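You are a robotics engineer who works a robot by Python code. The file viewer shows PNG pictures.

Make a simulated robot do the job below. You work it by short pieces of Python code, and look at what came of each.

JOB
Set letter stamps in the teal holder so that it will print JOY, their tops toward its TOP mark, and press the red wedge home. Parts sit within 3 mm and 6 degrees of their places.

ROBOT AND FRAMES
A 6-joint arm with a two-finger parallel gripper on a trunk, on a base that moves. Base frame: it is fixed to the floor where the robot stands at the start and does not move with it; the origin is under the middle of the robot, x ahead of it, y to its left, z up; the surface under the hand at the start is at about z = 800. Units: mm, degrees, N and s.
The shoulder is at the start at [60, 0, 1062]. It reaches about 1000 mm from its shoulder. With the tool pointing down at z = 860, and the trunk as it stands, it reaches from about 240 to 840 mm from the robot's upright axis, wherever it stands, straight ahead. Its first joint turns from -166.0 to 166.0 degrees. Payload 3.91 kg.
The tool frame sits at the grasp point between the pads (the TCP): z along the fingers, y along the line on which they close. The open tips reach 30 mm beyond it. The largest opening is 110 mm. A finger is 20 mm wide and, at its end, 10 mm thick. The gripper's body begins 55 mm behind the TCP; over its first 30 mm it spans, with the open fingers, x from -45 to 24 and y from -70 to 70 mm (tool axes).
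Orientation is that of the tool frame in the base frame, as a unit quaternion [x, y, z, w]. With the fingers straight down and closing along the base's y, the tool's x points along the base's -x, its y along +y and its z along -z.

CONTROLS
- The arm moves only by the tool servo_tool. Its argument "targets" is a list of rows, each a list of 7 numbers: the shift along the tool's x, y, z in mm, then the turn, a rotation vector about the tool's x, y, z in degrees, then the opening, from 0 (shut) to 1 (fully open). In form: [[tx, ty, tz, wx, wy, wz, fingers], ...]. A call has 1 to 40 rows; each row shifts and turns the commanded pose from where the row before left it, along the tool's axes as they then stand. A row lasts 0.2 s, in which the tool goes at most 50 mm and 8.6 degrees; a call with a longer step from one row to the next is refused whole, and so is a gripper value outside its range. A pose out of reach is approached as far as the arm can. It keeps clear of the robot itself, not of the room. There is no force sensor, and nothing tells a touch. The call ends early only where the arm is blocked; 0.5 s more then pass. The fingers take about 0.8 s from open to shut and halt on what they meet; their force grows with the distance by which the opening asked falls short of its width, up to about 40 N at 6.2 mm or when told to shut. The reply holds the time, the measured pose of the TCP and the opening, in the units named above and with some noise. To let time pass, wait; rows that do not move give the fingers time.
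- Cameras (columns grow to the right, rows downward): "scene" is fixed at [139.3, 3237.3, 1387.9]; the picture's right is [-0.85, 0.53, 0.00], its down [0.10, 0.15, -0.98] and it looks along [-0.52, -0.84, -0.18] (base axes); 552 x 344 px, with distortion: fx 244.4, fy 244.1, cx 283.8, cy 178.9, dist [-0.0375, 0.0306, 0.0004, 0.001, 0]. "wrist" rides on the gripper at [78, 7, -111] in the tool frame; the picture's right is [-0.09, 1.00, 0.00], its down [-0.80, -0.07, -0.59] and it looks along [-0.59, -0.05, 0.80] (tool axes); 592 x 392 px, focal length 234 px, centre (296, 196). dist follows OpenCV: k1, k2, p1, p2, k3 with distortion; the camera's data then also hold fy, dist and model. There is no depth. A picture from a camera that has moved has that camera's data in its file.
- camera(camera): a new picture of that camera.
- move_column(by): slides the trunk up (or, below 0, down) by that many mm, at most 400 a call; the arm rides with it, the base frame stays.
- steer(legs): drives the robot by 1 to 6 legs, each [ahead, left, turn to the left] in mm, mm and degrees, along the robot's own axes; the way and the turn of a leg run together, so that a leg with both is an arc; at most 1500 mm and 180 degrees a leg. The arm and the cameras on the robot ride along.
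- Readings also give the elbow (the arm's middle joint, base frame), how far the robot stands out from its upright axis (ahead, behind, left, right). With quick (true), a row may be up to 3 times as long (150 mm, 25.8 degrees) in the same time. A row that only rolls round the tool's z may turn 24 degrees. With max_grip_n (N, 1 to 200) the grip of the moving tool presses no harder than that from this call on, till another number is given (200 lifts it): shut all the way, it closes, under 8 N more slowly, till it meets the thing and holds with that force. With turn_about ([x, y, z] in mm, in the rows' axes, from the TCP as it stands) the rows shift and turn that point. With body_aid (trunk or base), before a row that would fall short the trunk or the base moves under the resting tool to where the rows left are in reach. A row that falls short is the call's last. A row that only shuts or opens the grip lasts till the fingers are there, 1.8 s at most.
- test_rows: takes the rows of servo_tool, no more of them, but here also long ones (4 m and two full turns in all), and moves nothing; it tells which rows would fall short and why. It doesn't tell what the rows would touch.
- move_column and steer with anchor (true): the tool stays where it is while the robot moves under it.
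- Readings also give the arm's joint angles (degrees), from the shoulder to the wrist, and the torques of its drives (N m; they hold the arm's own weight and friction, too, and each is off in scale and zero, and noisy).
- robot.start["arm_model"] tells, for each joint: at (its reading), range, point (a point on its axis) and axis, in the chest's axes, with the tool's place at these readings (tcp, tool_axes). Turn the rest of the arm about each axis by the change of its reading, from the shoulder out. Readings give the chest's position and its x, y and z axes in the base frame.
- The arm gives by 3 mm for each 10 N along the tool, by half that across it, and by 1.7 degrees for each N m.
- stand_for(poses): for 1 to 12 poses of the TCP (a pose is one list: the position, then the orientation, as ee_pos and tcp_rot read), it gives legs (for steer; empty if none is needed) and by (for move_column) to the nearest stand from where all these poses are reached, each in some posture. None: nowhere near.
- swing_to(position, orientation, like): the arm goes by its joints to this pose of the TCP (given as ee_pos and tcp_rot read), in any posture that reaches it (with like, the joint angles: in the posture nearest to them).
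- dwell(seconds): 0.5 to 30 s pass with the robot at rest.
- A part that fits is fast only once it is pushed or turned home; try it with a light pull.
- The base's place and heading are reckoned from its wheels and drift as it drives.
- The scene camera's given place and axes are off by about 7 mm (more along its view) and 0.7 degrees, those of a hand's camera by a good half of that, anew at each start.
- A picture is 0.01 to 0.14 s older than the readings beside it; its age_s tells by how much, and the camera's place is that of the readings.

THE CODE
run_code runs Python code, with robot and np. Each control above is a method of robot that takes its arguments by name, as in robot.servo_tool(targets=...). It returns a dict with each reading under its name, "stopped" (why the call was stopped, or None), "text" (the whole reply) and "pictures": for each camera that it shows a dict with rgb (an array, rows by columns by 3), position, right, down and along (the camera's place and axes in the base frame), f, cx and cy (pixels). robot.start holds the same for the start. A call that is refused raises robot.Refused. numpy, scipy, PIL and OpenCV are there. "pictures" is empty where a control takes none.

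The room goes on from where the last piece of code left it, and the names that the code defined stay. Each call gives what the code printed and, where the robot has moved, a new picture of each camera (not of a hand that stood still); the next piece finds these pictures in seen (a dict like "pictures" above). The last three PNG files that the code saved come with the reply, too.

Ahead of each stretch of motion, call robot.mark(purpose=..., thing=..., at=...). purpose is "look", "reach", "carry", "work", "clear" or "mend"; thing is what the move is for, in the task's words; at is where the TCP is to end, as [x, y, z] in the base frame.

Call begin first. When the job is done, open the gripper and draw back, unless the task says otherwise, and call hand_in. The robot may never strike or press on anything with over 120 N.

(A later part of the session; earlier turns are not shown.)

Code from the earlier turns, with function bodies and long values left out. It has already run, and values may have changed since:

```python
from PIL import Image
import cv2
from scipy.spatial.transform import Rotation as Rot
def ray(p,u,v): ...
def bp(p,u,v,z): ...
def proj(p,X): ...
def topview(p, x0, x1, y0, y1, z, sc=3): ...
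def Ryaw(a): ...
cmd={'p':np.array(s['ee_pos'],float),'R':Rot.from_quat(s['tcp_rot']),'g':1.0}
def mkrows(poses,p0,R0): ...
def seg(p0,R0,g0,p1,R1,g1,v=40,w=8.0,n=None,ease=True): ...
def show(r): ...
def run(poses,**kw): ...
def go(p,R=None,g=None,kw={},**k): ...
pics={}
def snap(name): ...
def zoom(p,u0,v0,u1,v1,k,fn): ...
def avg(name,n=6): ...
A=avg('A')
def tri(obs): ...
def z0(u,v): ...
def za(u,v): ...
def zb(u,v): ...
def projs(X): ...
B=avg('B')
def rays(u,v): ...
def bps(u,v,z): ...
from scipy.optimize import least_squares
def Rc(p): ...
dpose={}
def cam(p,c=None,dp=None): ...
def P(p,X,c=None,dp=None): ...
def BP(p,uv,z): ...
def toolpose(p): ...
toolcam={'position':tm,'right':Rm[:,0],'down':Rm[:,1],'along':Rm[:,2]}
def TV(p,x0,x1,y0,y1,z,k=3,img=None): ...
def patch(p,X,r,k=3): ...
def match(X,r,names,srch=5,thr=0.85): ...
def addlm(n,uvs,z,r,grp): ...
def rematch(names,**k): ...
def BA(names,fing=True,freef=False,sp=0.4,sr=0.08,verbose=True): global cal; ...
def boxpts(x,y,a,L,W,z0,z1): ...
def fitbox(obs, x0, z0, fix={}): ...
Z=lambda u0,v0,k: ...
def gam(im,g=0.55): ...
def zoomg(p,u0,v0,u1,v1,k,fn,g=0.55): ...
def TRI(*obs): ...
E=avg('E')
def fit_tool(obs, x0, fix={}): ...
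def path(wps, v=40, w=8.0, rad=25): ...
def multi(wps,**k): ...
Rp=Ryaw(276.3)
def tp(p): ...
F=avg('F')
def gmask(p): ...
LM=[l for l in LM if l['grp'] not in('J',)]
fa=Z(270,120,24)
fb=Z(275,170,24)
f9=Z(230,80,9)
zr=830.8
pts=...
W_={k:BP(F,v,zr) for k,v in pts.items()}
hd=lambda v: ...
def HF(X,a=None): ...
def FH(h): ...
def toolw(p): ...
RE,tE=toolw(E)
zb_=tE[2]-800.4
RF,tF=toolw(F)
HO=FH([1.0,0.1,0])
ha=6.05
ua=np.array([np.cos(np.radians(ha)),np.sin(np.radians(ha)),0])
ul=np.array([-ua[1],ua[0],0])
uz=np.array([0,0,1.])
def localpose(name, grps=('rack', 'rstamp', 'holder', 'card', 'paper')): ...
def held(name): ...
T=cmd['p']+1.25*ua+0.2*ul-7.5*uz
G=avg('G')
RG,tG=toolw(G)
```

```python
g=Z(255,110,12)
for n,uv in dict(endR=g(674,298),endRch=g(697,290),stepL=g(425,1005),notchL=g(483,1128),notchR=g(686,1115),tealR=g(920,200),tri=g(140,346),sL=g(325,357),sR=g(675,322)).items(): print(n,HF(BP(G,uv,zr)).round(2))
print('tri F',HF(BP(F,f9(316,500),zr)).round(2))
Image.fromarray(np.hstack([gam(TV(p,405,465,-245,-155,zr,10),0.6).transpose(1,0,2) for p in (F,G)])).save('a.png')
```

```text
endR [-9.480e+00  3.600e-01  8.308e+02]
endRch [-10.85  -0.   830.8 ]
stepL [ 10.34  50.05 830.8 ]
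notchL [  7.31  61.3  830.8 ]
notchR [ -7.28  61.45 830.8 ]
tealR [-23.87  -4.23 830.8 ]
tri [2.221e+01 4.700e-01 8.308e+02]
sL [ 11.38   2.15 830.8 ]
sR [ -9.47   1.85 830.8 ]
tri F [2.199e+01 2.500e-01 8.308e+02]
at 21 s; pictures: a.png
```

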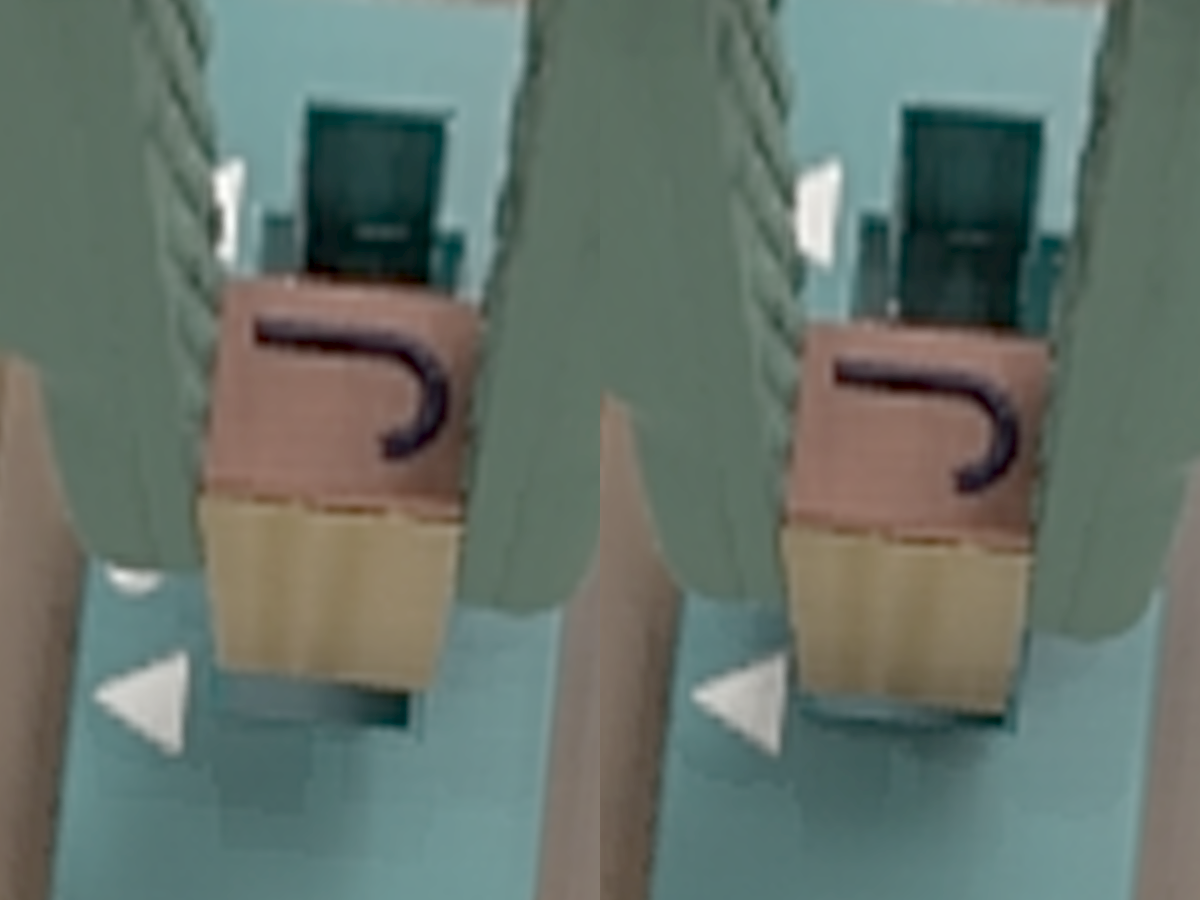

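```python
def stat(name,foot):
    p=avg(name); held(name); tp(p); localpose(name); R_,t_=toolw(p)
    h=np.array([HF(R_@np.array(X)+t_) for X in foot]); print('foot',h.round(2).tolist(),'mid',h.mean(0).round(2),'tcp',HF(t_).round(2)); return p
footJ=([7.47,-9.77,52.33],[7.33,10.53,52.33])
r=go(cmd['p']-0.8*ua-0.7*ul+0.2*uz,n=1)
p=stat('H',footJ)
zoomg(p,255,110,345,215,12,'a.png',0.6)
```

```text
t 21.6 pos [432.0, -220.7, 883.3] err [-0.6 -1.2 -2.4] yaw -83.7 roterr [0.07 0.25 0.02] grip 19.0 stopped None
  j [21.8, 43.0, 0.0, 101.0, -0.1, 36.2, -118.1] tq [0.77, -14.88, 0.61, -4.97, -1.06, -0.35, -0.13] base [1.4, -3.1, -0.1] chest [1.5, -0.9, 1062.7]
tool [ 433.03 -219.29  884.38] vs cmd [ 0.43  0.26 -1.32] rot [0.2  0.11 0.04]
localpose 13 [-0.    0.   -0.07  0.69 -0.38 -0.15] rms 0.1
foot [[10.34, 0.26, 831.86], [-9.96, 0.32, 831.89]] mid [1.9000e-01 2.9000e-01 8.3188e+02] tcp [6.2000e-01 7.4900e+00 8.8423e+02]
at 22 s; pictures: scene, wrist, a.png
```

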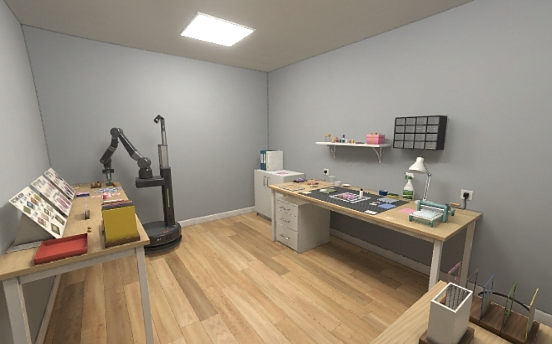

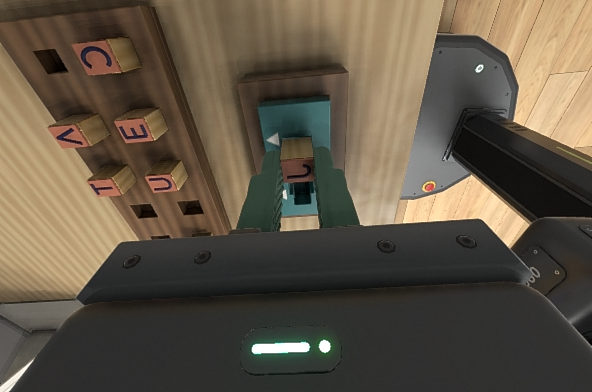

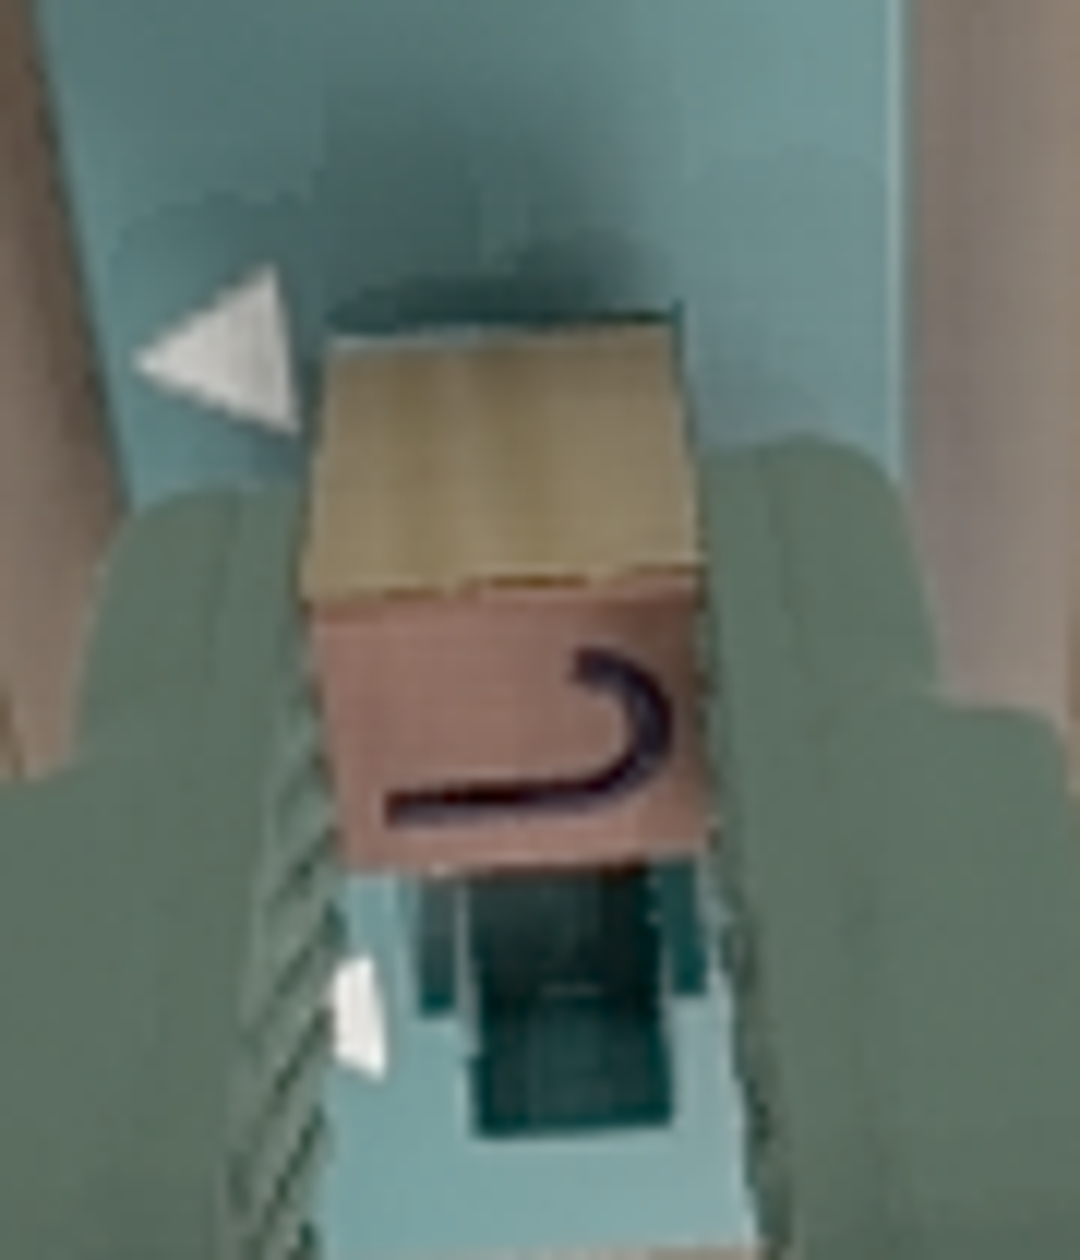

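```python
r=go(cmd['p']+0.15*ul-0.1*ua-8*uz,n=3)
p=stat('I',footJ)
zoomg(p,255,110,345,215,12,'a.png',0.6)
```

```text
t 22.5 pos [433.4, -219.7, 875.5] err [ 0.9 -0.3 -2.2] yaw -83.7 roterr [0.07 0.25 0.02] grip 19.0 stopped None
  j [21.8, 44.0, 0.0, 101.2, -0.1, 34.9, -118.1] tq [0.4, -13.88, 0.84, -3.54, -1.06, -0.34, 0.07] base [1.4, -3.1, -0.1] chest [1.5, -0.9, 1062.7]
tool [ 433.66 -217.4   877.4 ] vs cmd [ 1.18  2.01 -0.3 ] rot [0.15 0.1  0.03]
localpose 7 [-0.04  0.13 -0.03 -0.19 -1.86 -0.95] rms 0.1
foot [[9.71, 0.58, 824.03], [-10.59, 0.64, 824.1]] mid [-4.4000e-01  6.1000e-01  8.2406e+02] tcp [1.1000e-01 7.8900e+00 8.7641e+02]
at 23 s; pictures: scene, wrist, a.png
```

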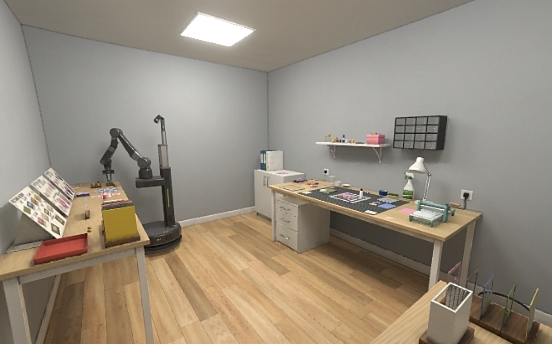

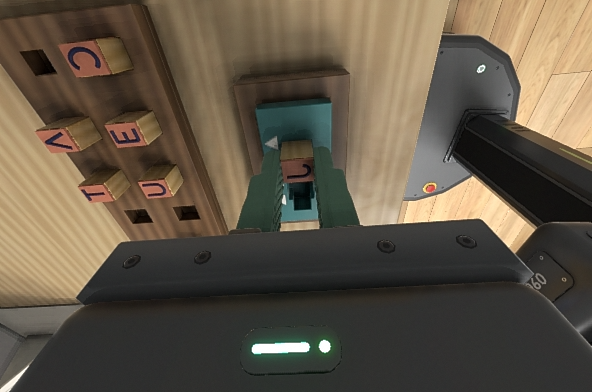

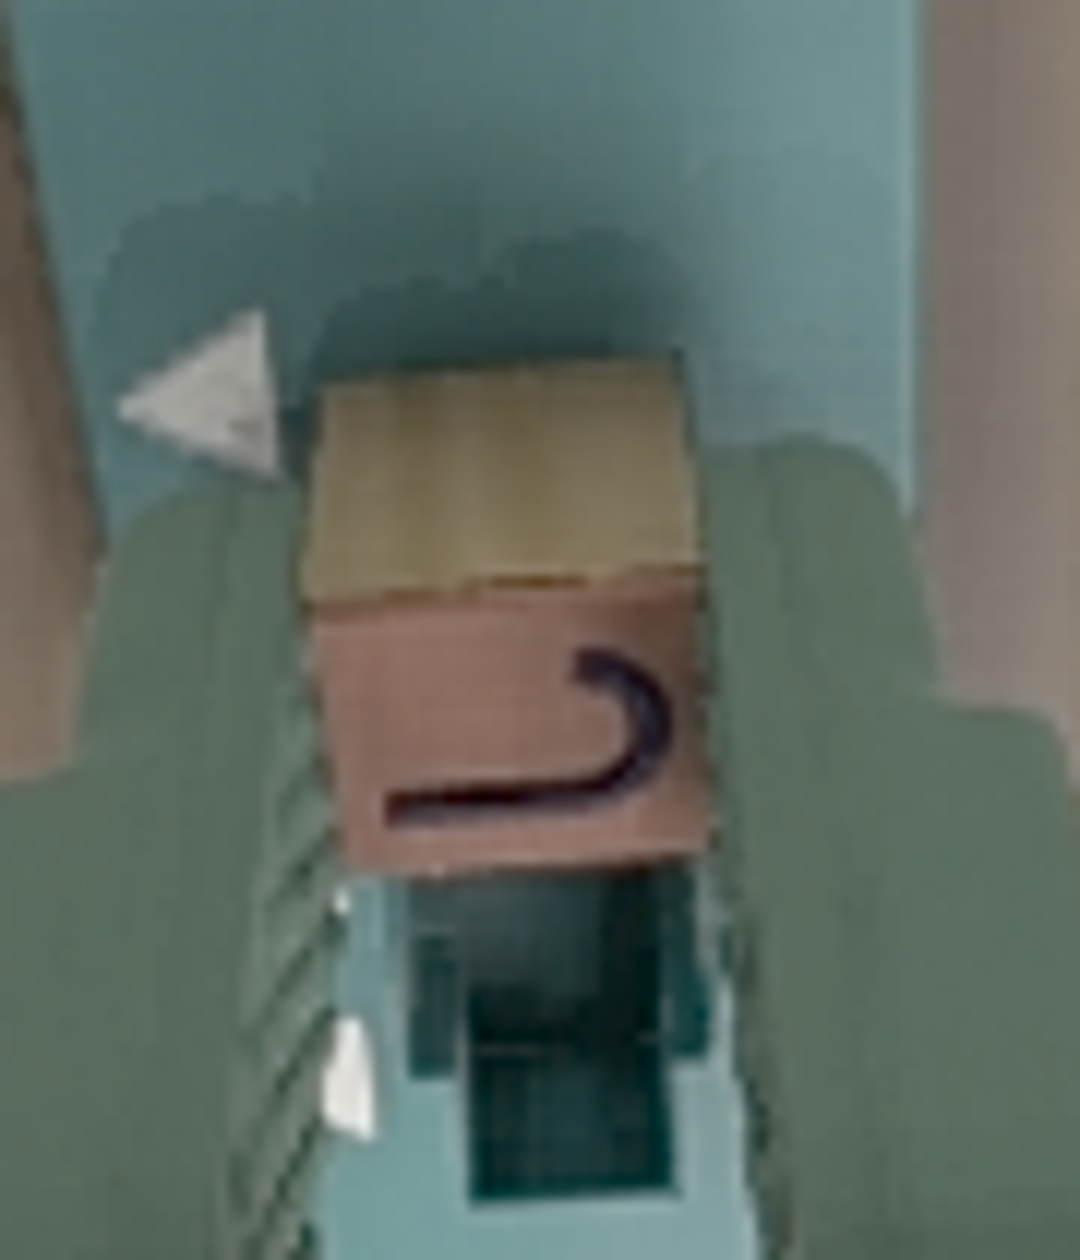

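```python
def localpose(name,grps=('rack','rstamp','holder','card','paper')):
    p=pics[name]
    for it in range(2):
        obs=[]
        for l in LM:
            if l['grp'] in grps and len(l['obs'])>1:
                names=[n for n in l['obs'] if n!=name]
                o=match(l['X'],l['r'],names+[name],srch=4,thr=0.75)
                if name in o:
                    oth=[n for n in o if n!=name and n in l['obs']]
                    off=np.mean([BP(pics[n],o[n],l['X'][2])-BP(pics[n],l['obs'][n],l['X'][2]) for n in oth],0)
                    obs.append((l['X']+off,o[name]))
        if len(obs)<2: print('localpose: too few'); return
        X=np.array([o[0] for o in obs]); U=np.array([o[1] for o in obs])
        f=lambda d:np.concatenate([((P(p,X,None,d)-U)/0.2).ravel(),d[:3]/0.08,d[3:]/0.9])
        S=least_squares(f,np.zeros(6),loss='soft_l1',f_scale=2); dpose[id(p)]=S.x
    print('localpose',len(obs),S.x.round(2),'rms',(0.2*np.sqrt(np.mean(S.fun[:-6]**2))).round(2))
localpose('I'); p=pics['I']; print(HF(toolw(p)[1]).round(2))
def hitl(p,uv,l):
    X0=HF(BP(p,uv,830.));X1=HF(BP(p,uv,810.)); return X0+(X1-X0)*(l-X0[1])/(X1[1]-X0[1])
print('step top',HF(BP(p,g(430,1078),zr)).round(1),'notch end',HF(BP(p,g(570,1203),zr)).round(1))
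print('step bottom',hitl(p,g(435,935),50.2).round(1))
for v in (990,1048): print(v,hitl(p,g(570,v),61.7).round(1),hitl(p,g(570,v),50.2).round(1))
zoomg(p,280,178,322,215,28,'a.png',0.4)
```

```text
localpose 12 [ 0.01  0.07 -0.03 -0.39 -2.   -1.09] rms 0.09
[2.0000e-02 7.8700e+00 8.7633e+02]
step top [  8.4  49.6 830.8] notch end [-3.000e-01  6.140e+01  8.308e+02]
step bottom [  8.3  50.2 813. ]
990 [ -0.9  61.7 805. ] [ -1.3  50.2 821. ]
1048 [-7.000e-01  6.170e+01  8.125e+02] [ -1.1  50.2 827.8]
at 23 s; pictures: a.png
```

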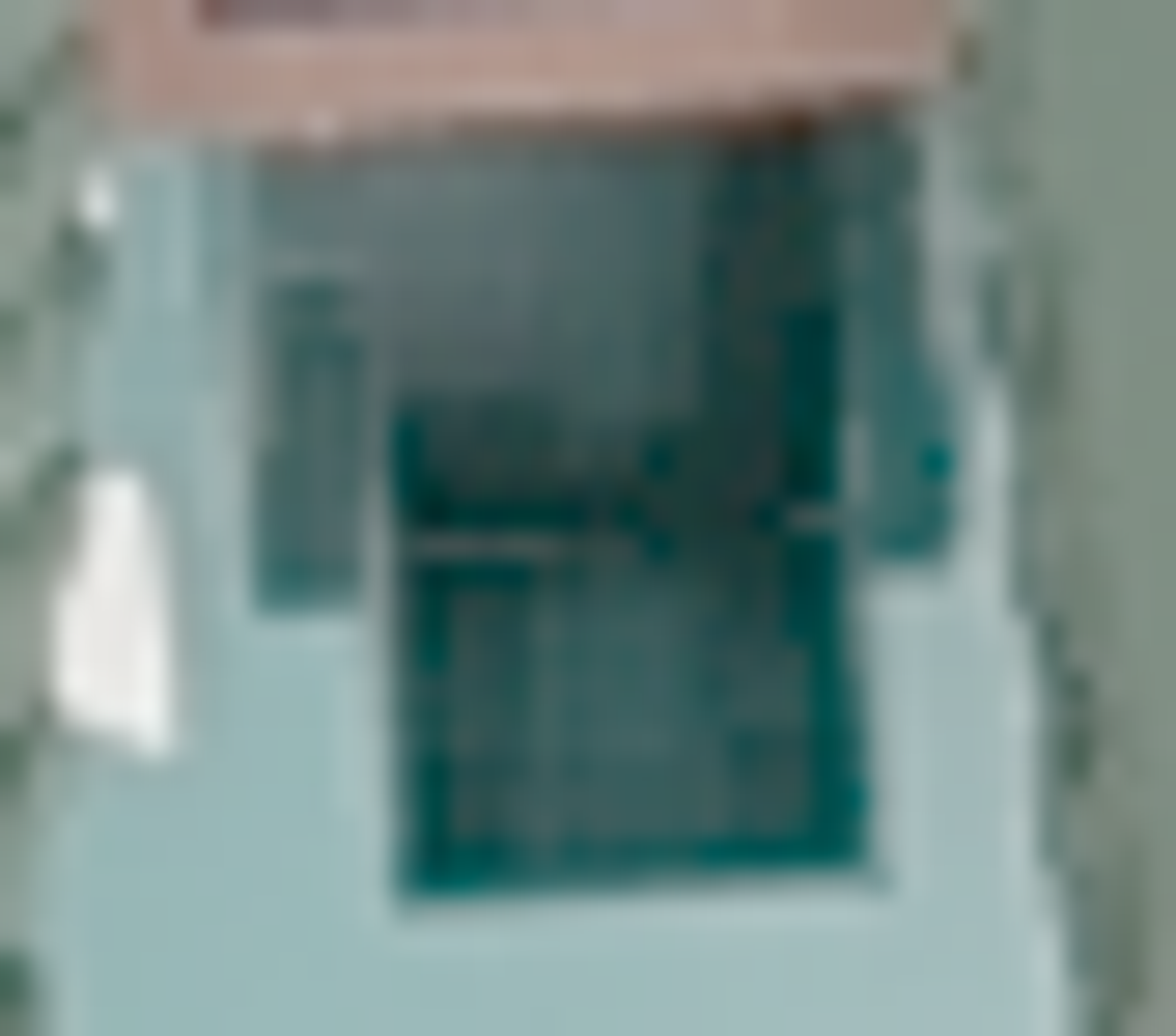

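```python
r=go(cmd['p']-0.5*ul+0.2*ua-11*uz,n=3)
p=stat('J',footJ)
zoomg(p,255,110,345,225,11,'a.png',0.6)
```

```text
t 23.4 pos [433.7, -219.7, 865.4] err [ 1.   0.2 -1.3] yaw -83.7 roterr [0.14 0.33 0.02] grip 19.0 stopped None
  j [21.8, 45.6, 0.0, 101.1, -0.1, 33.6, -118.1] tq [0.79, -14.67, 0.67, -4.66, -0.89, -0.49, -0.04] base [1.4, -3.1, -0.1] chest [1.5, -0.8, 1062.8]
tool [ 433.55 -219.43  864.08] vs cmd [ 0.81  0.45 -2.62] rot [ 0.13  0.3  -0.03]
localpose 8 [-0.02 -0.02  0.01  0.25 -0.22  1.46] rms 0.06
foot [[10.18, 0.17, 813.12], [-10.12, 0.22, 813.22]] mid [3.0000e-02 2.0000e-01 8.1317e+02] tcp [6.3000e-01 7.4700e+00 8.6551e+02]
at 23 s; pictures: scene, wrist, a.png
```

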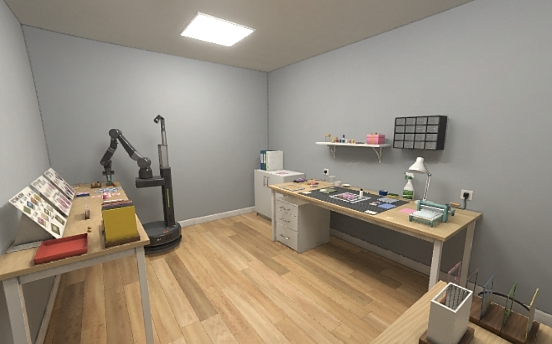

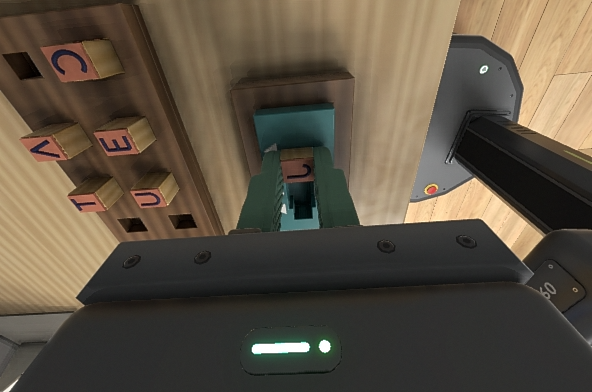

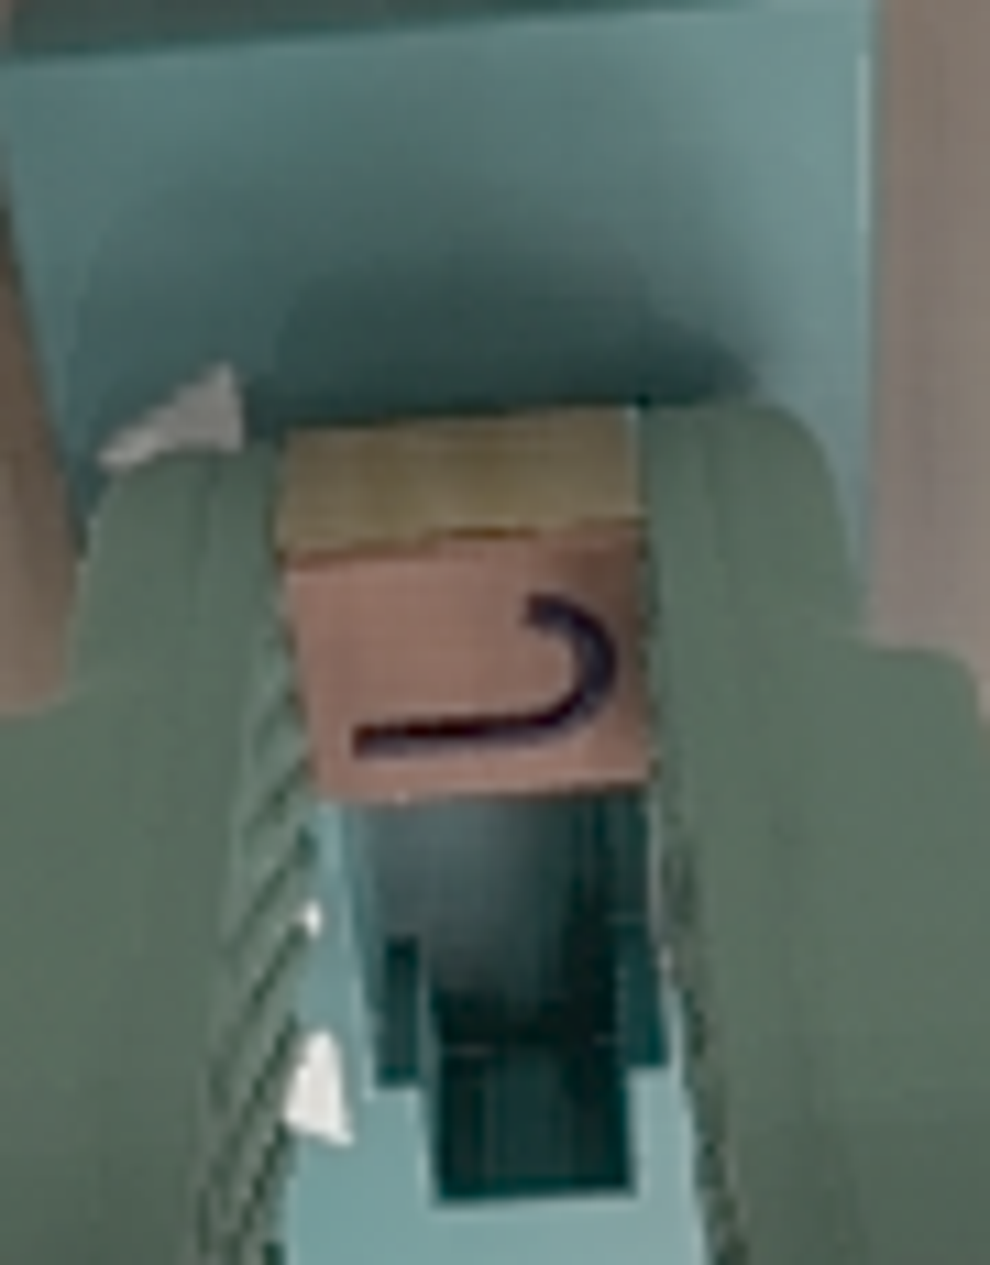

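```python
b8=Z(240,80,8)
obs=[(B,b8(545,557),1),(B,b8(675,487),1),(B,b8(732,575),1),(B,b8(608,648),1),(B,b8(535,468),0),(B,b8(650,398),0)]
Ob=fitbox(obs,[710,-268,33,20,16,832.5],800.5,fix={5:832.6})
Ro=Ryaw(Ob[2]+270); ox=Ro.apply([1,0,0])
HOv=np.array([Ob[0],Ob[1],905])-3*ox
robot.mark(purpose='clear',thing='letter stamp J',at=(cmd['p']+30*uz).tolist())
p0=cmd['p'].copy()
r=run([(p0,Rp,36/110),(p0,Rp,36/110),(p0+6*uz,Rp,36/110),(p0+22*uz,Rp,36/110),(p0+38*uz+[4,0,0],Rp,36/110)])
```

```text
box x,y,a,L,W,ztop [ 714.81 -272.81   34.37   19.71   16.03  832.6 ] rms 0.22
t 25.4 pos [436.6, -218.2, 901.6] err [-0.1  1.7 -3.1] yaw -83.7 roterr [0.14 0.33 0.02] grip 35.9 stopped None
  j [21.6, 40.9, 0.0, 100.2, 0.0, 39.1, -117.9] tq [0.53, -13.58, 0.78, -4.76, -0.94, -0.38, -0.13] base [1.4, -3.1, -0.1] chest [1.5, -0.9, 1062.7]
at 25 s; pictures: scene, wrist
```

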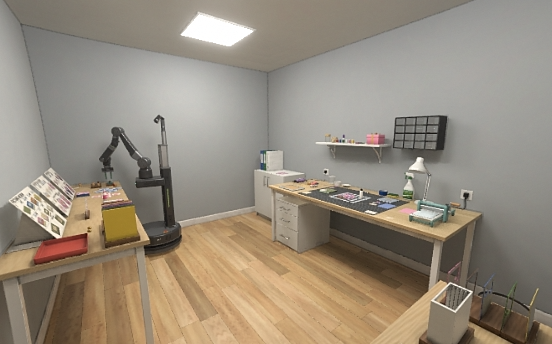

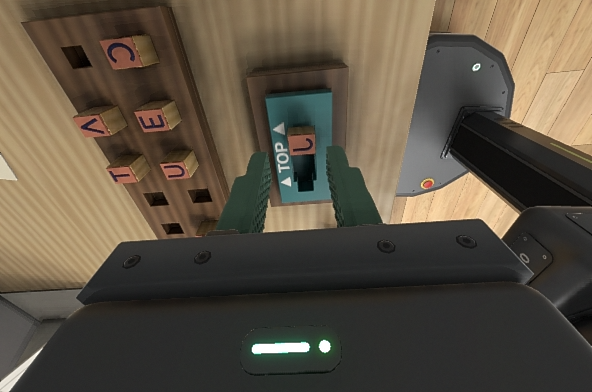

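```python
K=avg('K'); tp(K); localpose('K')
zoomg(K,250,90,350,200,11,'a.png',0.6)
robot.mark(purpose='reach',thing='letter stamp O',at=[HOv[0],HOv[1],852])
ps=seg(cmd['p'],cmd['R'],cmd['g'],HOv,Ro,36/110,v=48,w=8.4)
print(robot.test_rows(targets=mkrows(ps,cmd['p'],cmd['R']))['text'])
r=run(ps)
```

```text
tool [ 437.17 -217.94  902.55] vs cmd [ 0.43  1.95 -2.15] rot [0.18 0.26 0.01]
localpose 16 [-0.01  0.06 -0.07 -0.04 -1.06  0.53] rms 0.12
every row is in reach
t 27.3 pos [713.3, -272.5, 903.9] err [ 0.2 -2.2 -1.1] yaw -55.7 roterr [ 0.15  0.05 -0.06] grip 35.9 stopped None
  j [17.3, 67.2, 0.0, 41.7, 0.3, 71.0, -141.8] tq [0.38, -23.38, 0.7, -7.52, -1.34, -0.47, -0.02] base [1.4, -3.1, -0.1] chest [2.8, -0.2, 1061.2]
at 27 s; pictures: scene, wrist, a.png
```

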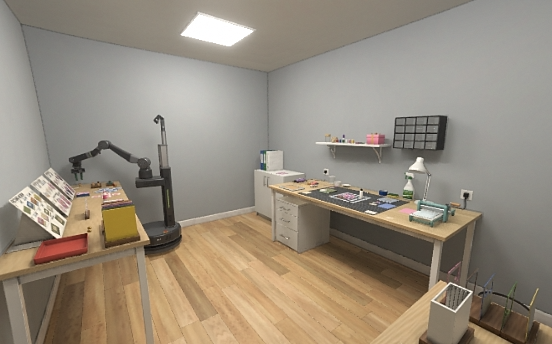

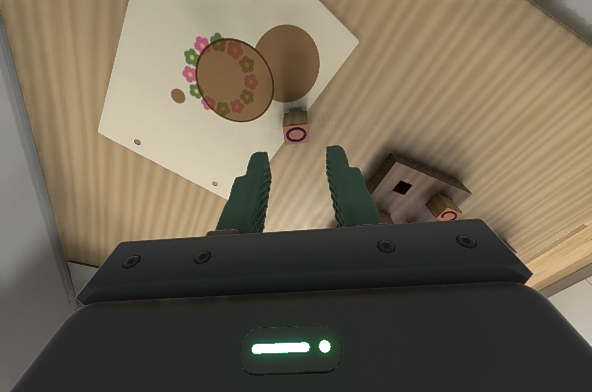

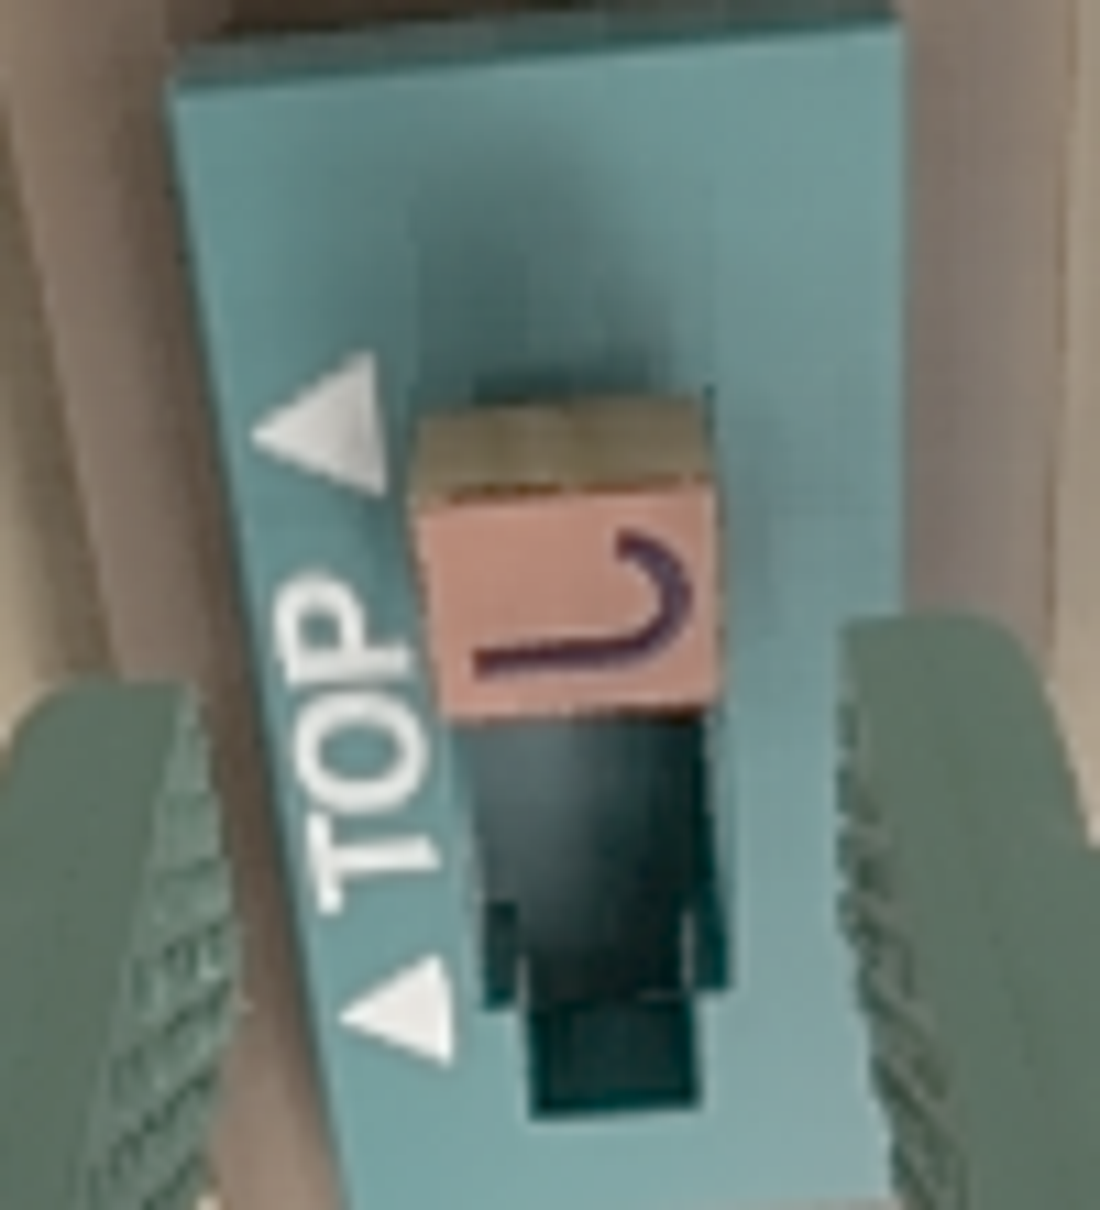

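```python
k=Z(250,90,11)
for z in (844,845,846): print(z,[HF(BP(K,k(*uv),z))[:2].round(2).tolist() for uv in [(412,505),(717,478),(724,703),(443,727)]])
addlm('B',[(1086,382),(1068,412),(1068,440),(1082,463),(1108,474),(1116,362),(1179,371)],800.6,7,'paper')
L_=avg('L'); tp(L_)
rematch('0ABCDEF',srch=3,thr=0.75)
for l in LM:
    if l['grp']=='paper' and len(l['obs'])<2: l['obs']={'B':P(B,l['X']),'_':None}
zoom(L_,260,95,335,165,16,'a.png')
```

```text
844 [[9.92, 0.92], [-10.4, 0.9], [-10.23, 17.32], [9.55, 17.36]]
845 [[9.85, 0.51], [-10.34, 0.5], [-10.17, 16.82], [9.49, 16.86]]
846 [[9.78, 0.11], [-10.29, 0.1], [-10.12, 16.32], [9.42, 16.36]]
tool [ 711.61 -269.57  904.68] vs cmd [-1.51  0.76 -0.32] rot [ 0.42 -0.03  0.04]
at 27 s; pictures: a.png
```

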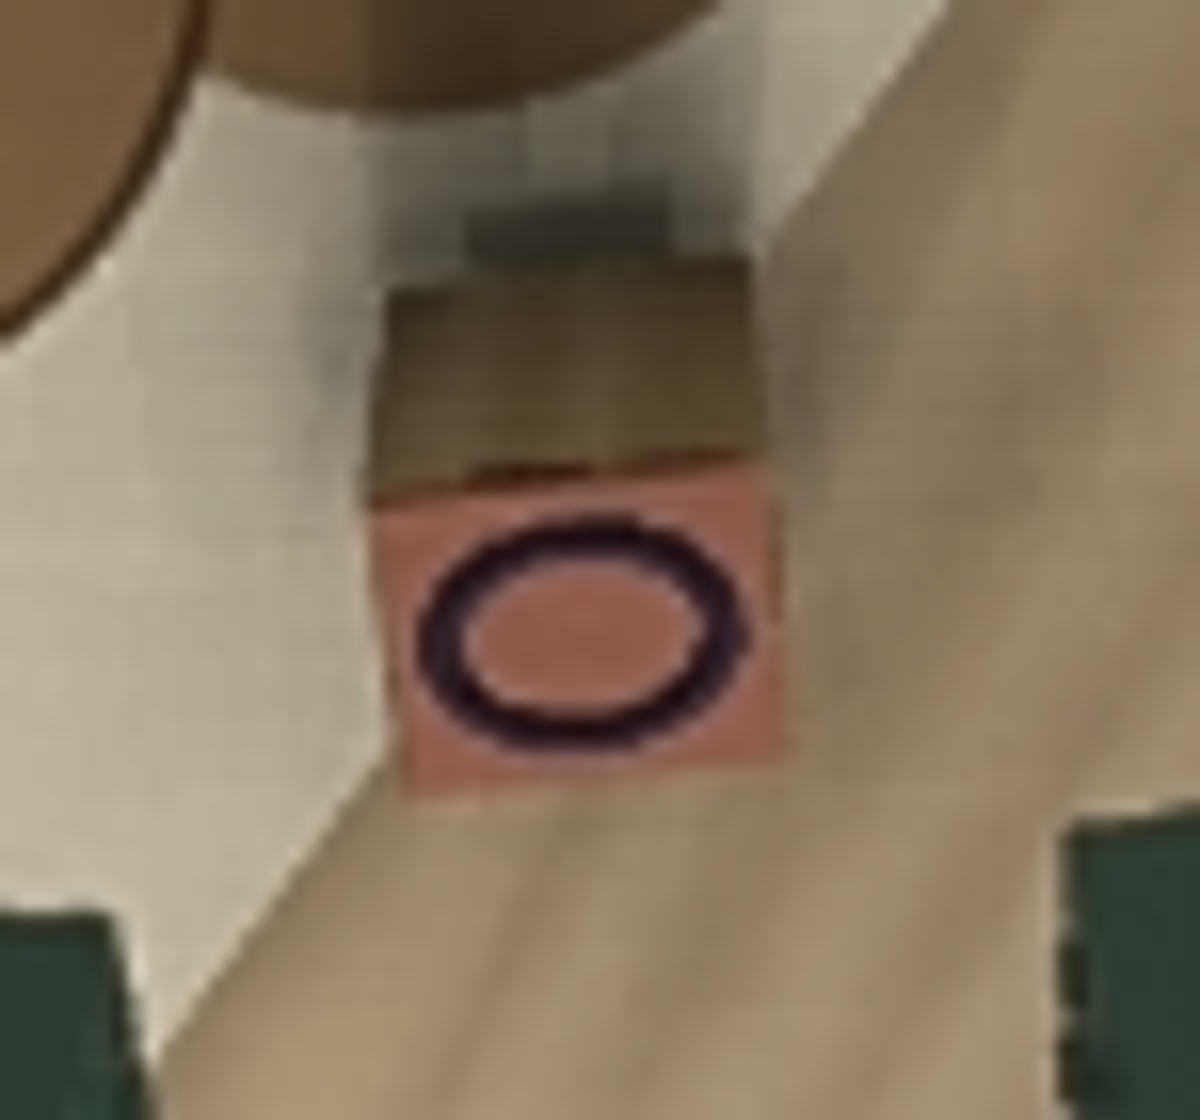

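```python
names='0ABCDEFKL'
rematch(names,srch=4,thr=0.75); BA(names,sp=0.8)
l16=Z(260,95,16)
obs=[(L_,l16(366,508),1),(L_,l16(775,465),1),(L_,l16(793,763),1),(L_,l16(402,803),1),(L_,l16(387,290),0),(L_,l16(752,254),0)]
Ob=fitbox(obs,[714,-272,34,20,16,832.5],800.5)
Ob=fitbox(obs+[(B,b8(545,557),1),(B,b8(675,487),1),(B,b8(732,575),1),(B,b8(608,648),1),(B,b8(535,468),0),(B,b8(650,398),0)],[714,-272,34,20,16,832.5],800.5)
RL,tL=toolw(L_); print(tL.round(2),(tL-cmd['p']).round(2),np.degrees((Rot.from_matrix(RL)*cmd['R'].inv()).as_rotvec()).round(2))
print('O top in tool',(RL.T@(np.array([Ob[0],Ob[1],Ob[5]])-tL)).round(2))
```

```text
cost 43.0 cal [ 0.04 -0.21  0.14 -0.81  0.84  7.84 -0.  ] sd [0.06 0.06 0.07 0.34 0.27 0.81 0.01] cam in tool [  72.76    5.93 -105.49]
z {'Y': 833.3, 'card': 800.8, 'card2': 800.9, 'holder': 831.6, 'paper': 801.2, 'rack': 817.8, 'rstamp': 839.7} finger [0.26 0.47 9.52]
  0 30 rms px 0.16 [-0.04  0.01 -0.02 -0.19  0.21  0.12]
  A 23 rms px 0.07 [ 0.01  0.    0.04  0.81  0.14 -0.13]
  B 26 rms px 0.06 [ 0.   -0.06 -0.02 -0.07  0.72 -0.7 ]
  C 16 rms px 0.10 [-0.03 -0.    0.04  0.24 -0.74  0.04]
  D 30 rms px 0.09 [-0.02  0.02  0.01 -0.78  0.21  0.24]
  E 13 rms px 0.07 [ 0.03 -0.01 -0.03  0.43 -0.41  0.41]
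  F 13 rms px 0.05 [-0.02 -0.    0.02 -0.54  0.76 -0.35]
  K 16 rms px 0.06 [ 0.    0.02 -0.03 -0.24 -0.55  0.37]
  L 14 rms px 0.05 [-0.02 -0.02  0.01  0.35 -0.32 -0.04]
box x,y,a,L,W,ztop [ 713.63 -271.35   35.     19.86   15.28  833.49] rms 0.14
box x,y,a,L,W,ztop [ 713.87 -271.6    34.82   19.73   15.14  834.3 ] rms 0.3
[ 711.97 -269.94  904.61] [-1.15  0.39 -0.39] [ 0.4  -0.04  0.05]
O top in tool [ 2.82 -0.31 70.29]
at 27 s; pictures: none, as the robot has not moved
```

```python
def holderframe():
    global HO,ha,zr,ua,ul
    zr=[l['X'][2] for l in LM if l['grp']=='holder' and len(l['obs'])>1][0]-0.3
    W_={k_:BP(F,v,zr) for k_,v in pts.items()}
    e_=(W_['end L']+W_['end R'])/2; n_=(W_['notch L']+W_['notch R'])/2
    HO=np.array([e_[0],e_[1],0]); print('HO',HO.round(2),'zr',round(zr,2),'heading',round(hd(n_-e_)-90,2))
holderframe()
Ro=Ryaw(304.8)
T=cmd['p']+RL@np.array([-0.5,-0.7,50.8])
ps=seg(cmd['p'],cmd['R'],cmd['g'],T,Ro,36/110,n=5)+[(T,Ro,36/110),(T,Ro,0.0)]
r=run(ps,max_grip_n=25)
M=avg('M'); held('M'); tp(M); localpose('M'); print(toolw(M)[1])
zoomg(M,265,120,335,190,16,'a.png',0.7)
```

```text
HO [ 434.02 -226.79    0.  ] zr 831.32 heading 6.32
t 29.9 pos [713.5, -269.6, 850.9] err [ 0.1 -0.4 -3.3] yaw -55.3 roterr [-0.11 -0.2  -0.08] grip 19.2 stopped None
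  j [17.1, 71.2, 0.0, 42.4, 0.0, 66.2, -141.9] tq [0.28, -23.65, 0.46, -7.55, -1.5, -0.42, 0.09] base [1.4, -3.1, -0.1] chest [2.8, -0.1, 1061.1]
tool [ 712.38 -268.42  852.7 ] vs cmd [-1.06  0.76 -1.51] rot [ 0.15 -0.12 -0.04]
localpose 12 [-0.09  0.03  0.07  0.26  0.4  -0.18] rms 0.11
[ 712.4997137  -268.23025109  852.43764755]
at 30 s; pictures: scene, wrist, a.png
```

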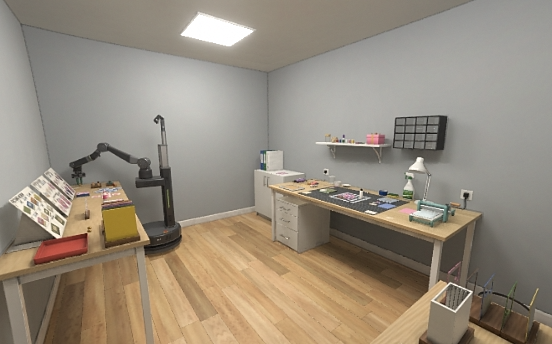

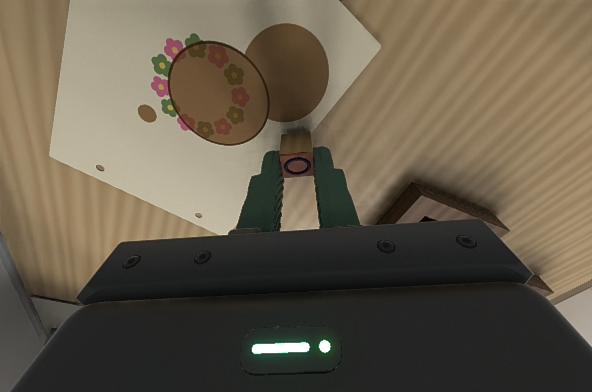

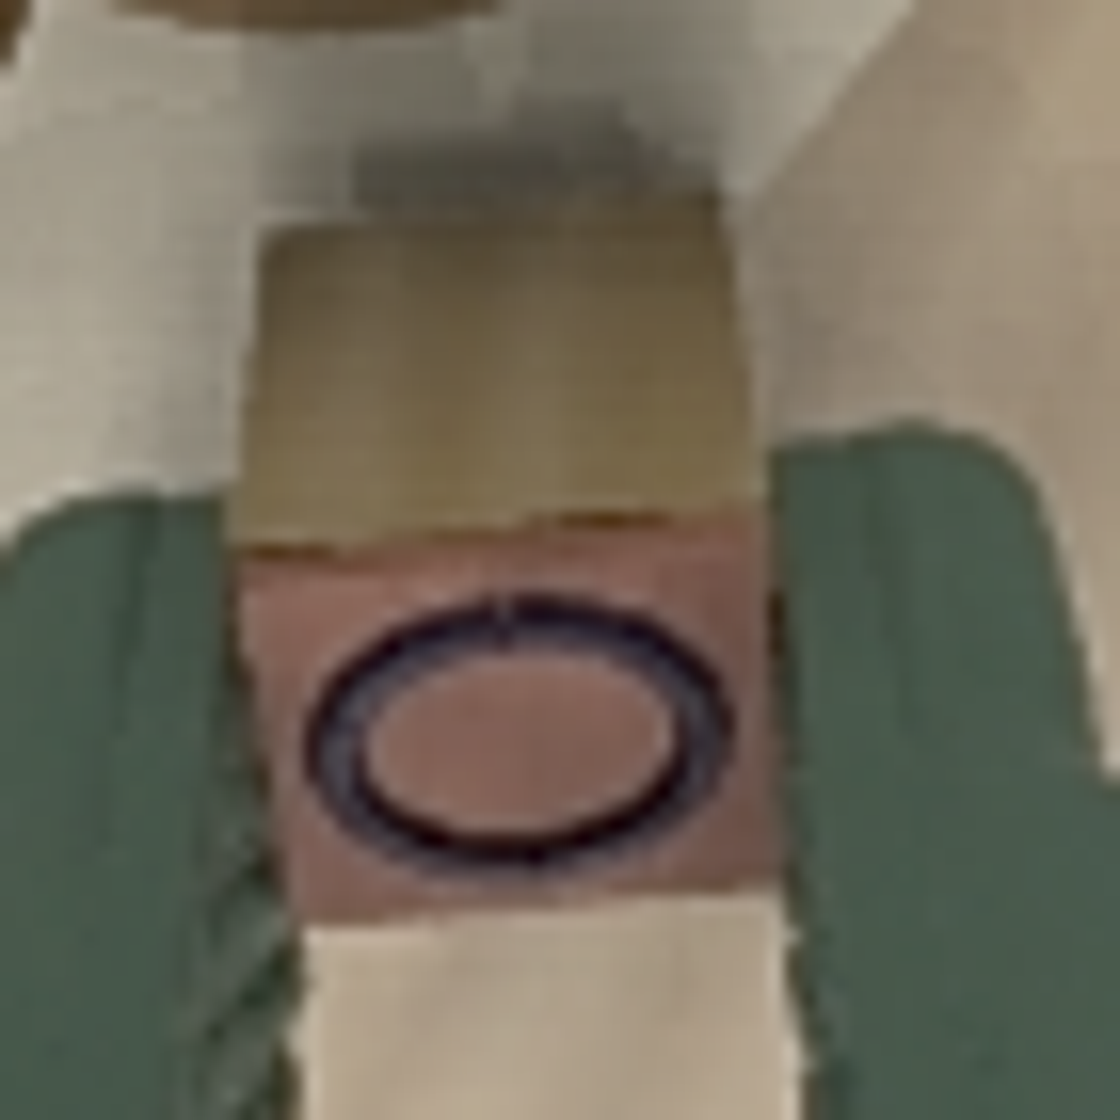

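```python
m16=Z(265,120,16)
zb_=toolw(M)[1][2]-801.0; print('foot z',zb_)
footO=[BP(toolcam,m16(*uv),zb_) for uv in [(258,232),(722,190)]]; print(np.round(footO,2))
for zt_ in (zb_-33,zb_-32,zb_-31): print(round(zt_,1),[BP(toolcam,m16(*uv),zt_).round(2).tolist() for uv in [(500,540),(545,908)]])
for z in (845,846,847): print(z,[HF(BP(K,k(*uv),z))[:2].round(2).tolist() for uv in [(412,505),(717,478),(724,703),(443,727)]])
fm=np.mean(footO,0)
Rp=Ryaw(276.1)
# the foot's J-side edge to along = 17.4, 4 mm over the J's top
tgt=FH([0,17.6,850.5])-Rp.apply(fm)
off=np.array([0.6,0.6,-1.0])   # how the arm has landed here against the command
H=tgt-off; print(H)
p0=cmd['p'].copy()
ps=multi([(p0+[0,0,12],Ro,0,dict(n=1)),(p0+[-3,1,38],Ro,0,dict(n=1)),(p0+[-25,5,62],Ryaw(302),0,dict(n=1)),(H+[22,-4,14],Ryaw(278),0),(H+[5,-1,9],Rp,0,dict(n=1)),(H,Rp,0,dict(n=2))])
print(len(ps),robot.test_rows(targets=mkrows(ps,cmd['p'],cmd['R']))['text'])
robot.mark(purpose='carry',thing='letter stamp O',at=[H[0],H[1],866])
r=run(ps)
```

```text
foot z 51.43764755193945
[[ 11.57 -10.17  51.44]
 [ 11.61  10.08  51.44]]
18.4 [[12.1, 0.45, 18.44], [-3.63, 0.76, 18.44]]
19.4 [[11.61, 0.41, 19.44], [-4.25, 0.72, 19.44]]
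20.4 [[11.12, 0.36, 20.44], [-4.86, 0.68, 20.44]]
845 [[9.9, 0.61], [-10.3, 0.56], [-10.15, 16.89], [9.52, 16.97]]
846 [[9.84, 0.2], [-10.25, 0.16], [-10.1, 16.39], [9.46, 16.46]]
847 [[9.77, -0.2], [-10.19, -0.25], [-10.04, 15.89], [9.39, 15.96]]
[ 430.28682028 -198.36559063  902.93764755]
12 every row is in reach
t 32.8 pos [430.3, -199.5, 901.7] err [ 0.  -1.1 -1.2] yaw -83.7 roterr [ 0.25 -0.07  0.22] grip 18.8 stopped None
  j [19.5, 39.7, 0.0, 103.1, 0.4, 37.0, -116.2] tq [0.27, -14.48, 1.29, -4.09, -1.19, -0.4, 0.03] base [1.4, -3.1, -0.1] chest [1.1, -1.3, 1061.4]
at 33 s; pictures: scene, wrist
```

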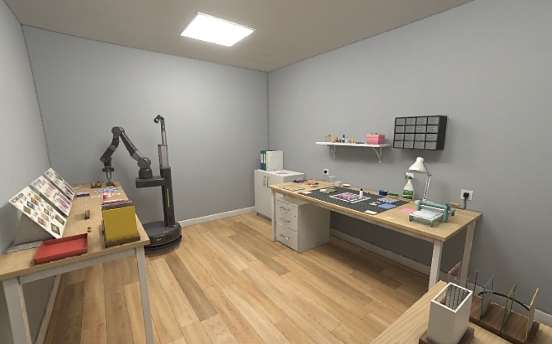

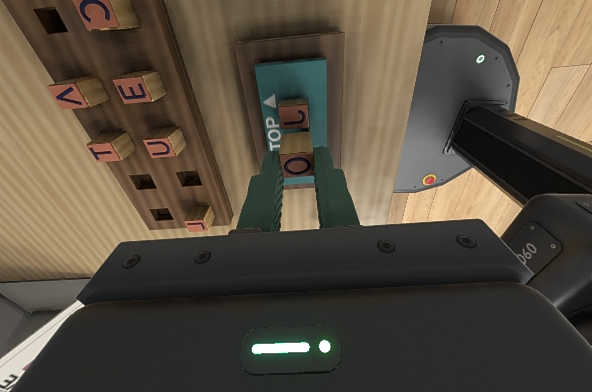

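```python
p=stat('N',footO)
zoomg(p,255,100,345,205,12,'a.png',0.6)
```

```text
tool [ 430.13 -198.27  902.73] vs cmd [-0.16  0.1  -0.2 ] rot [ 0.32 -0.21  0.34]
localpose 14 [-0.04  0.04 -0.09  0.1   0.02 -0.5 ] rms 0.1
foot [[9.7, 17.42, 850.72], [-10.55, 17.28, 850.65]] mid [-4.2000e-01  1.7350e+01  8.5069e+02] tcp [-7.2000e-01  2.8710e+01  9.0218e+02]
at 33 s; pictures: a.png
```

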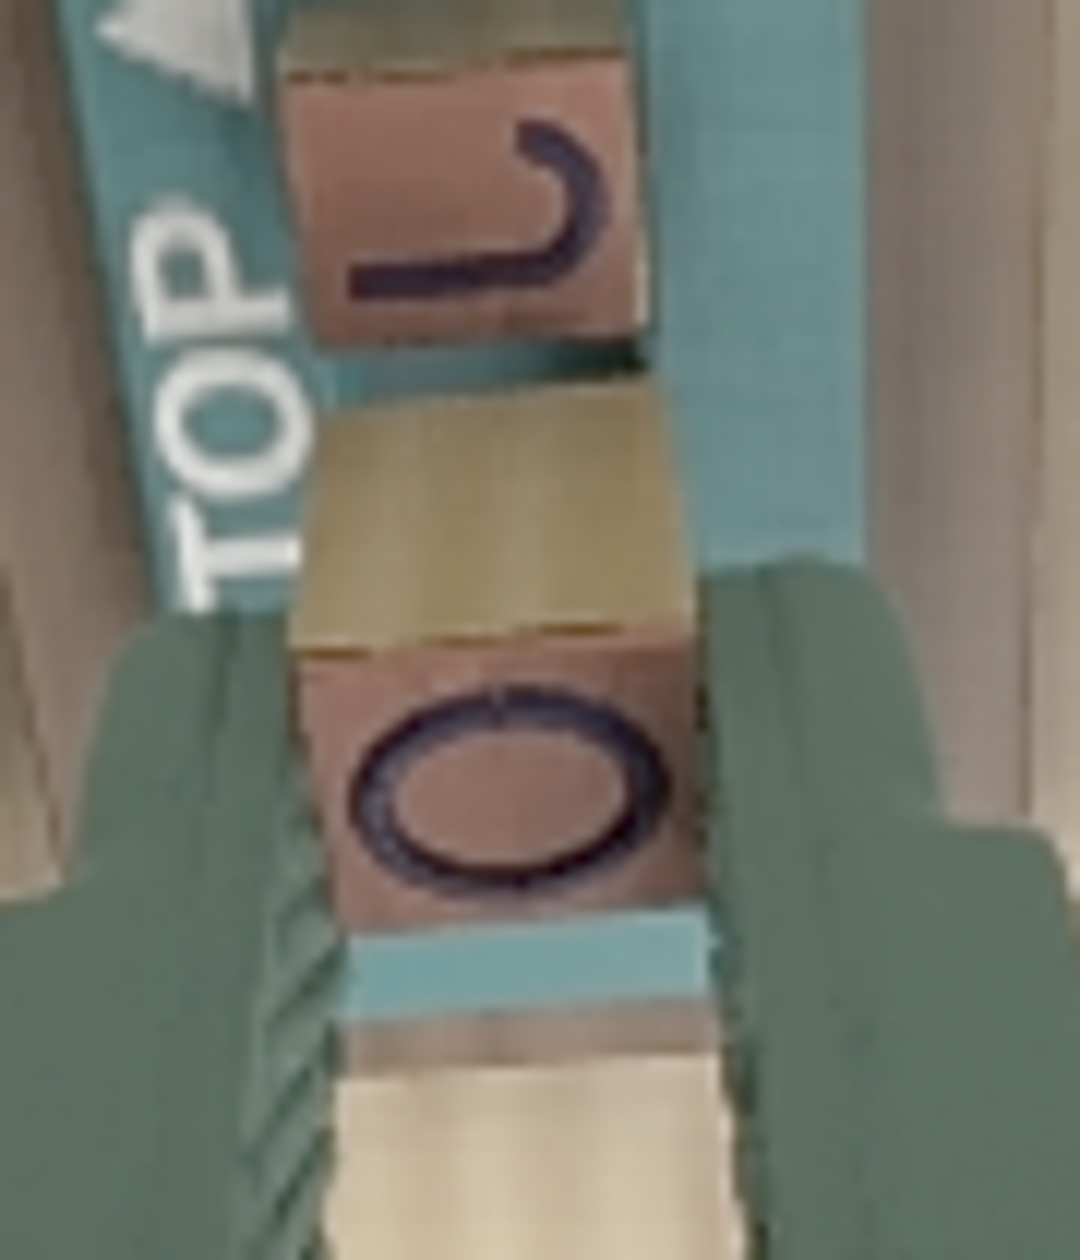

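```python
n12=Z(255,100,12)
print([HF(BP(p,n12(*uv),845.7))[:2].round(2).tolist() for uv in [(280,83),(632,55),(650,330),(320,355)]])
r=go(cmd['p']+0.3*ua+0.1*ul-17*uz,R=Ryaw(275.9),n=4)
p=stat('O',footO)
zoomg(p,255,100,345,205,12,'a.png',0.6)
```

```text
[[9.68, 0.1], [-10.0, 0.28], [-10.16, 15.99], [9.38, 15.83]]
t 33.8 pos [431.3, -198.7, 883.9] err [ 0.7 -0.5 -2. ] yaw -84.2 roterr [ 0.25 -0.07 -0.06] grip 18.8 stopped None
  j [19.3, 42.0, 0.0, 103.3, 0.4, 34.6, -115.6] tq [0.17, -13.76, 0.57, -3.58, -1.11, -0.47, 0.02] base [1.4, -3.1, -0.1] chest [1.3, -1.3, 1061.4]
tool [ 430.65 -197.78  884.35] vs cmd [ 0.08  0.46 -1.59] rot [ 0.26 -0.05  0.06]
localpose 12 [ 0.01 -0.   -0.13  0.19  0.74  0.58] rms 0.15
foot [[10.36, 18.54, 833.46], [-9.89, 18.58, 833.43]] mid [2.4000e-01 1.8560e+01 8.3345e+02] tcp [1.6000e-01 2.9920e+01 8.8494e+02]
at 34 s; pictures: scene, wrist, a.png
```

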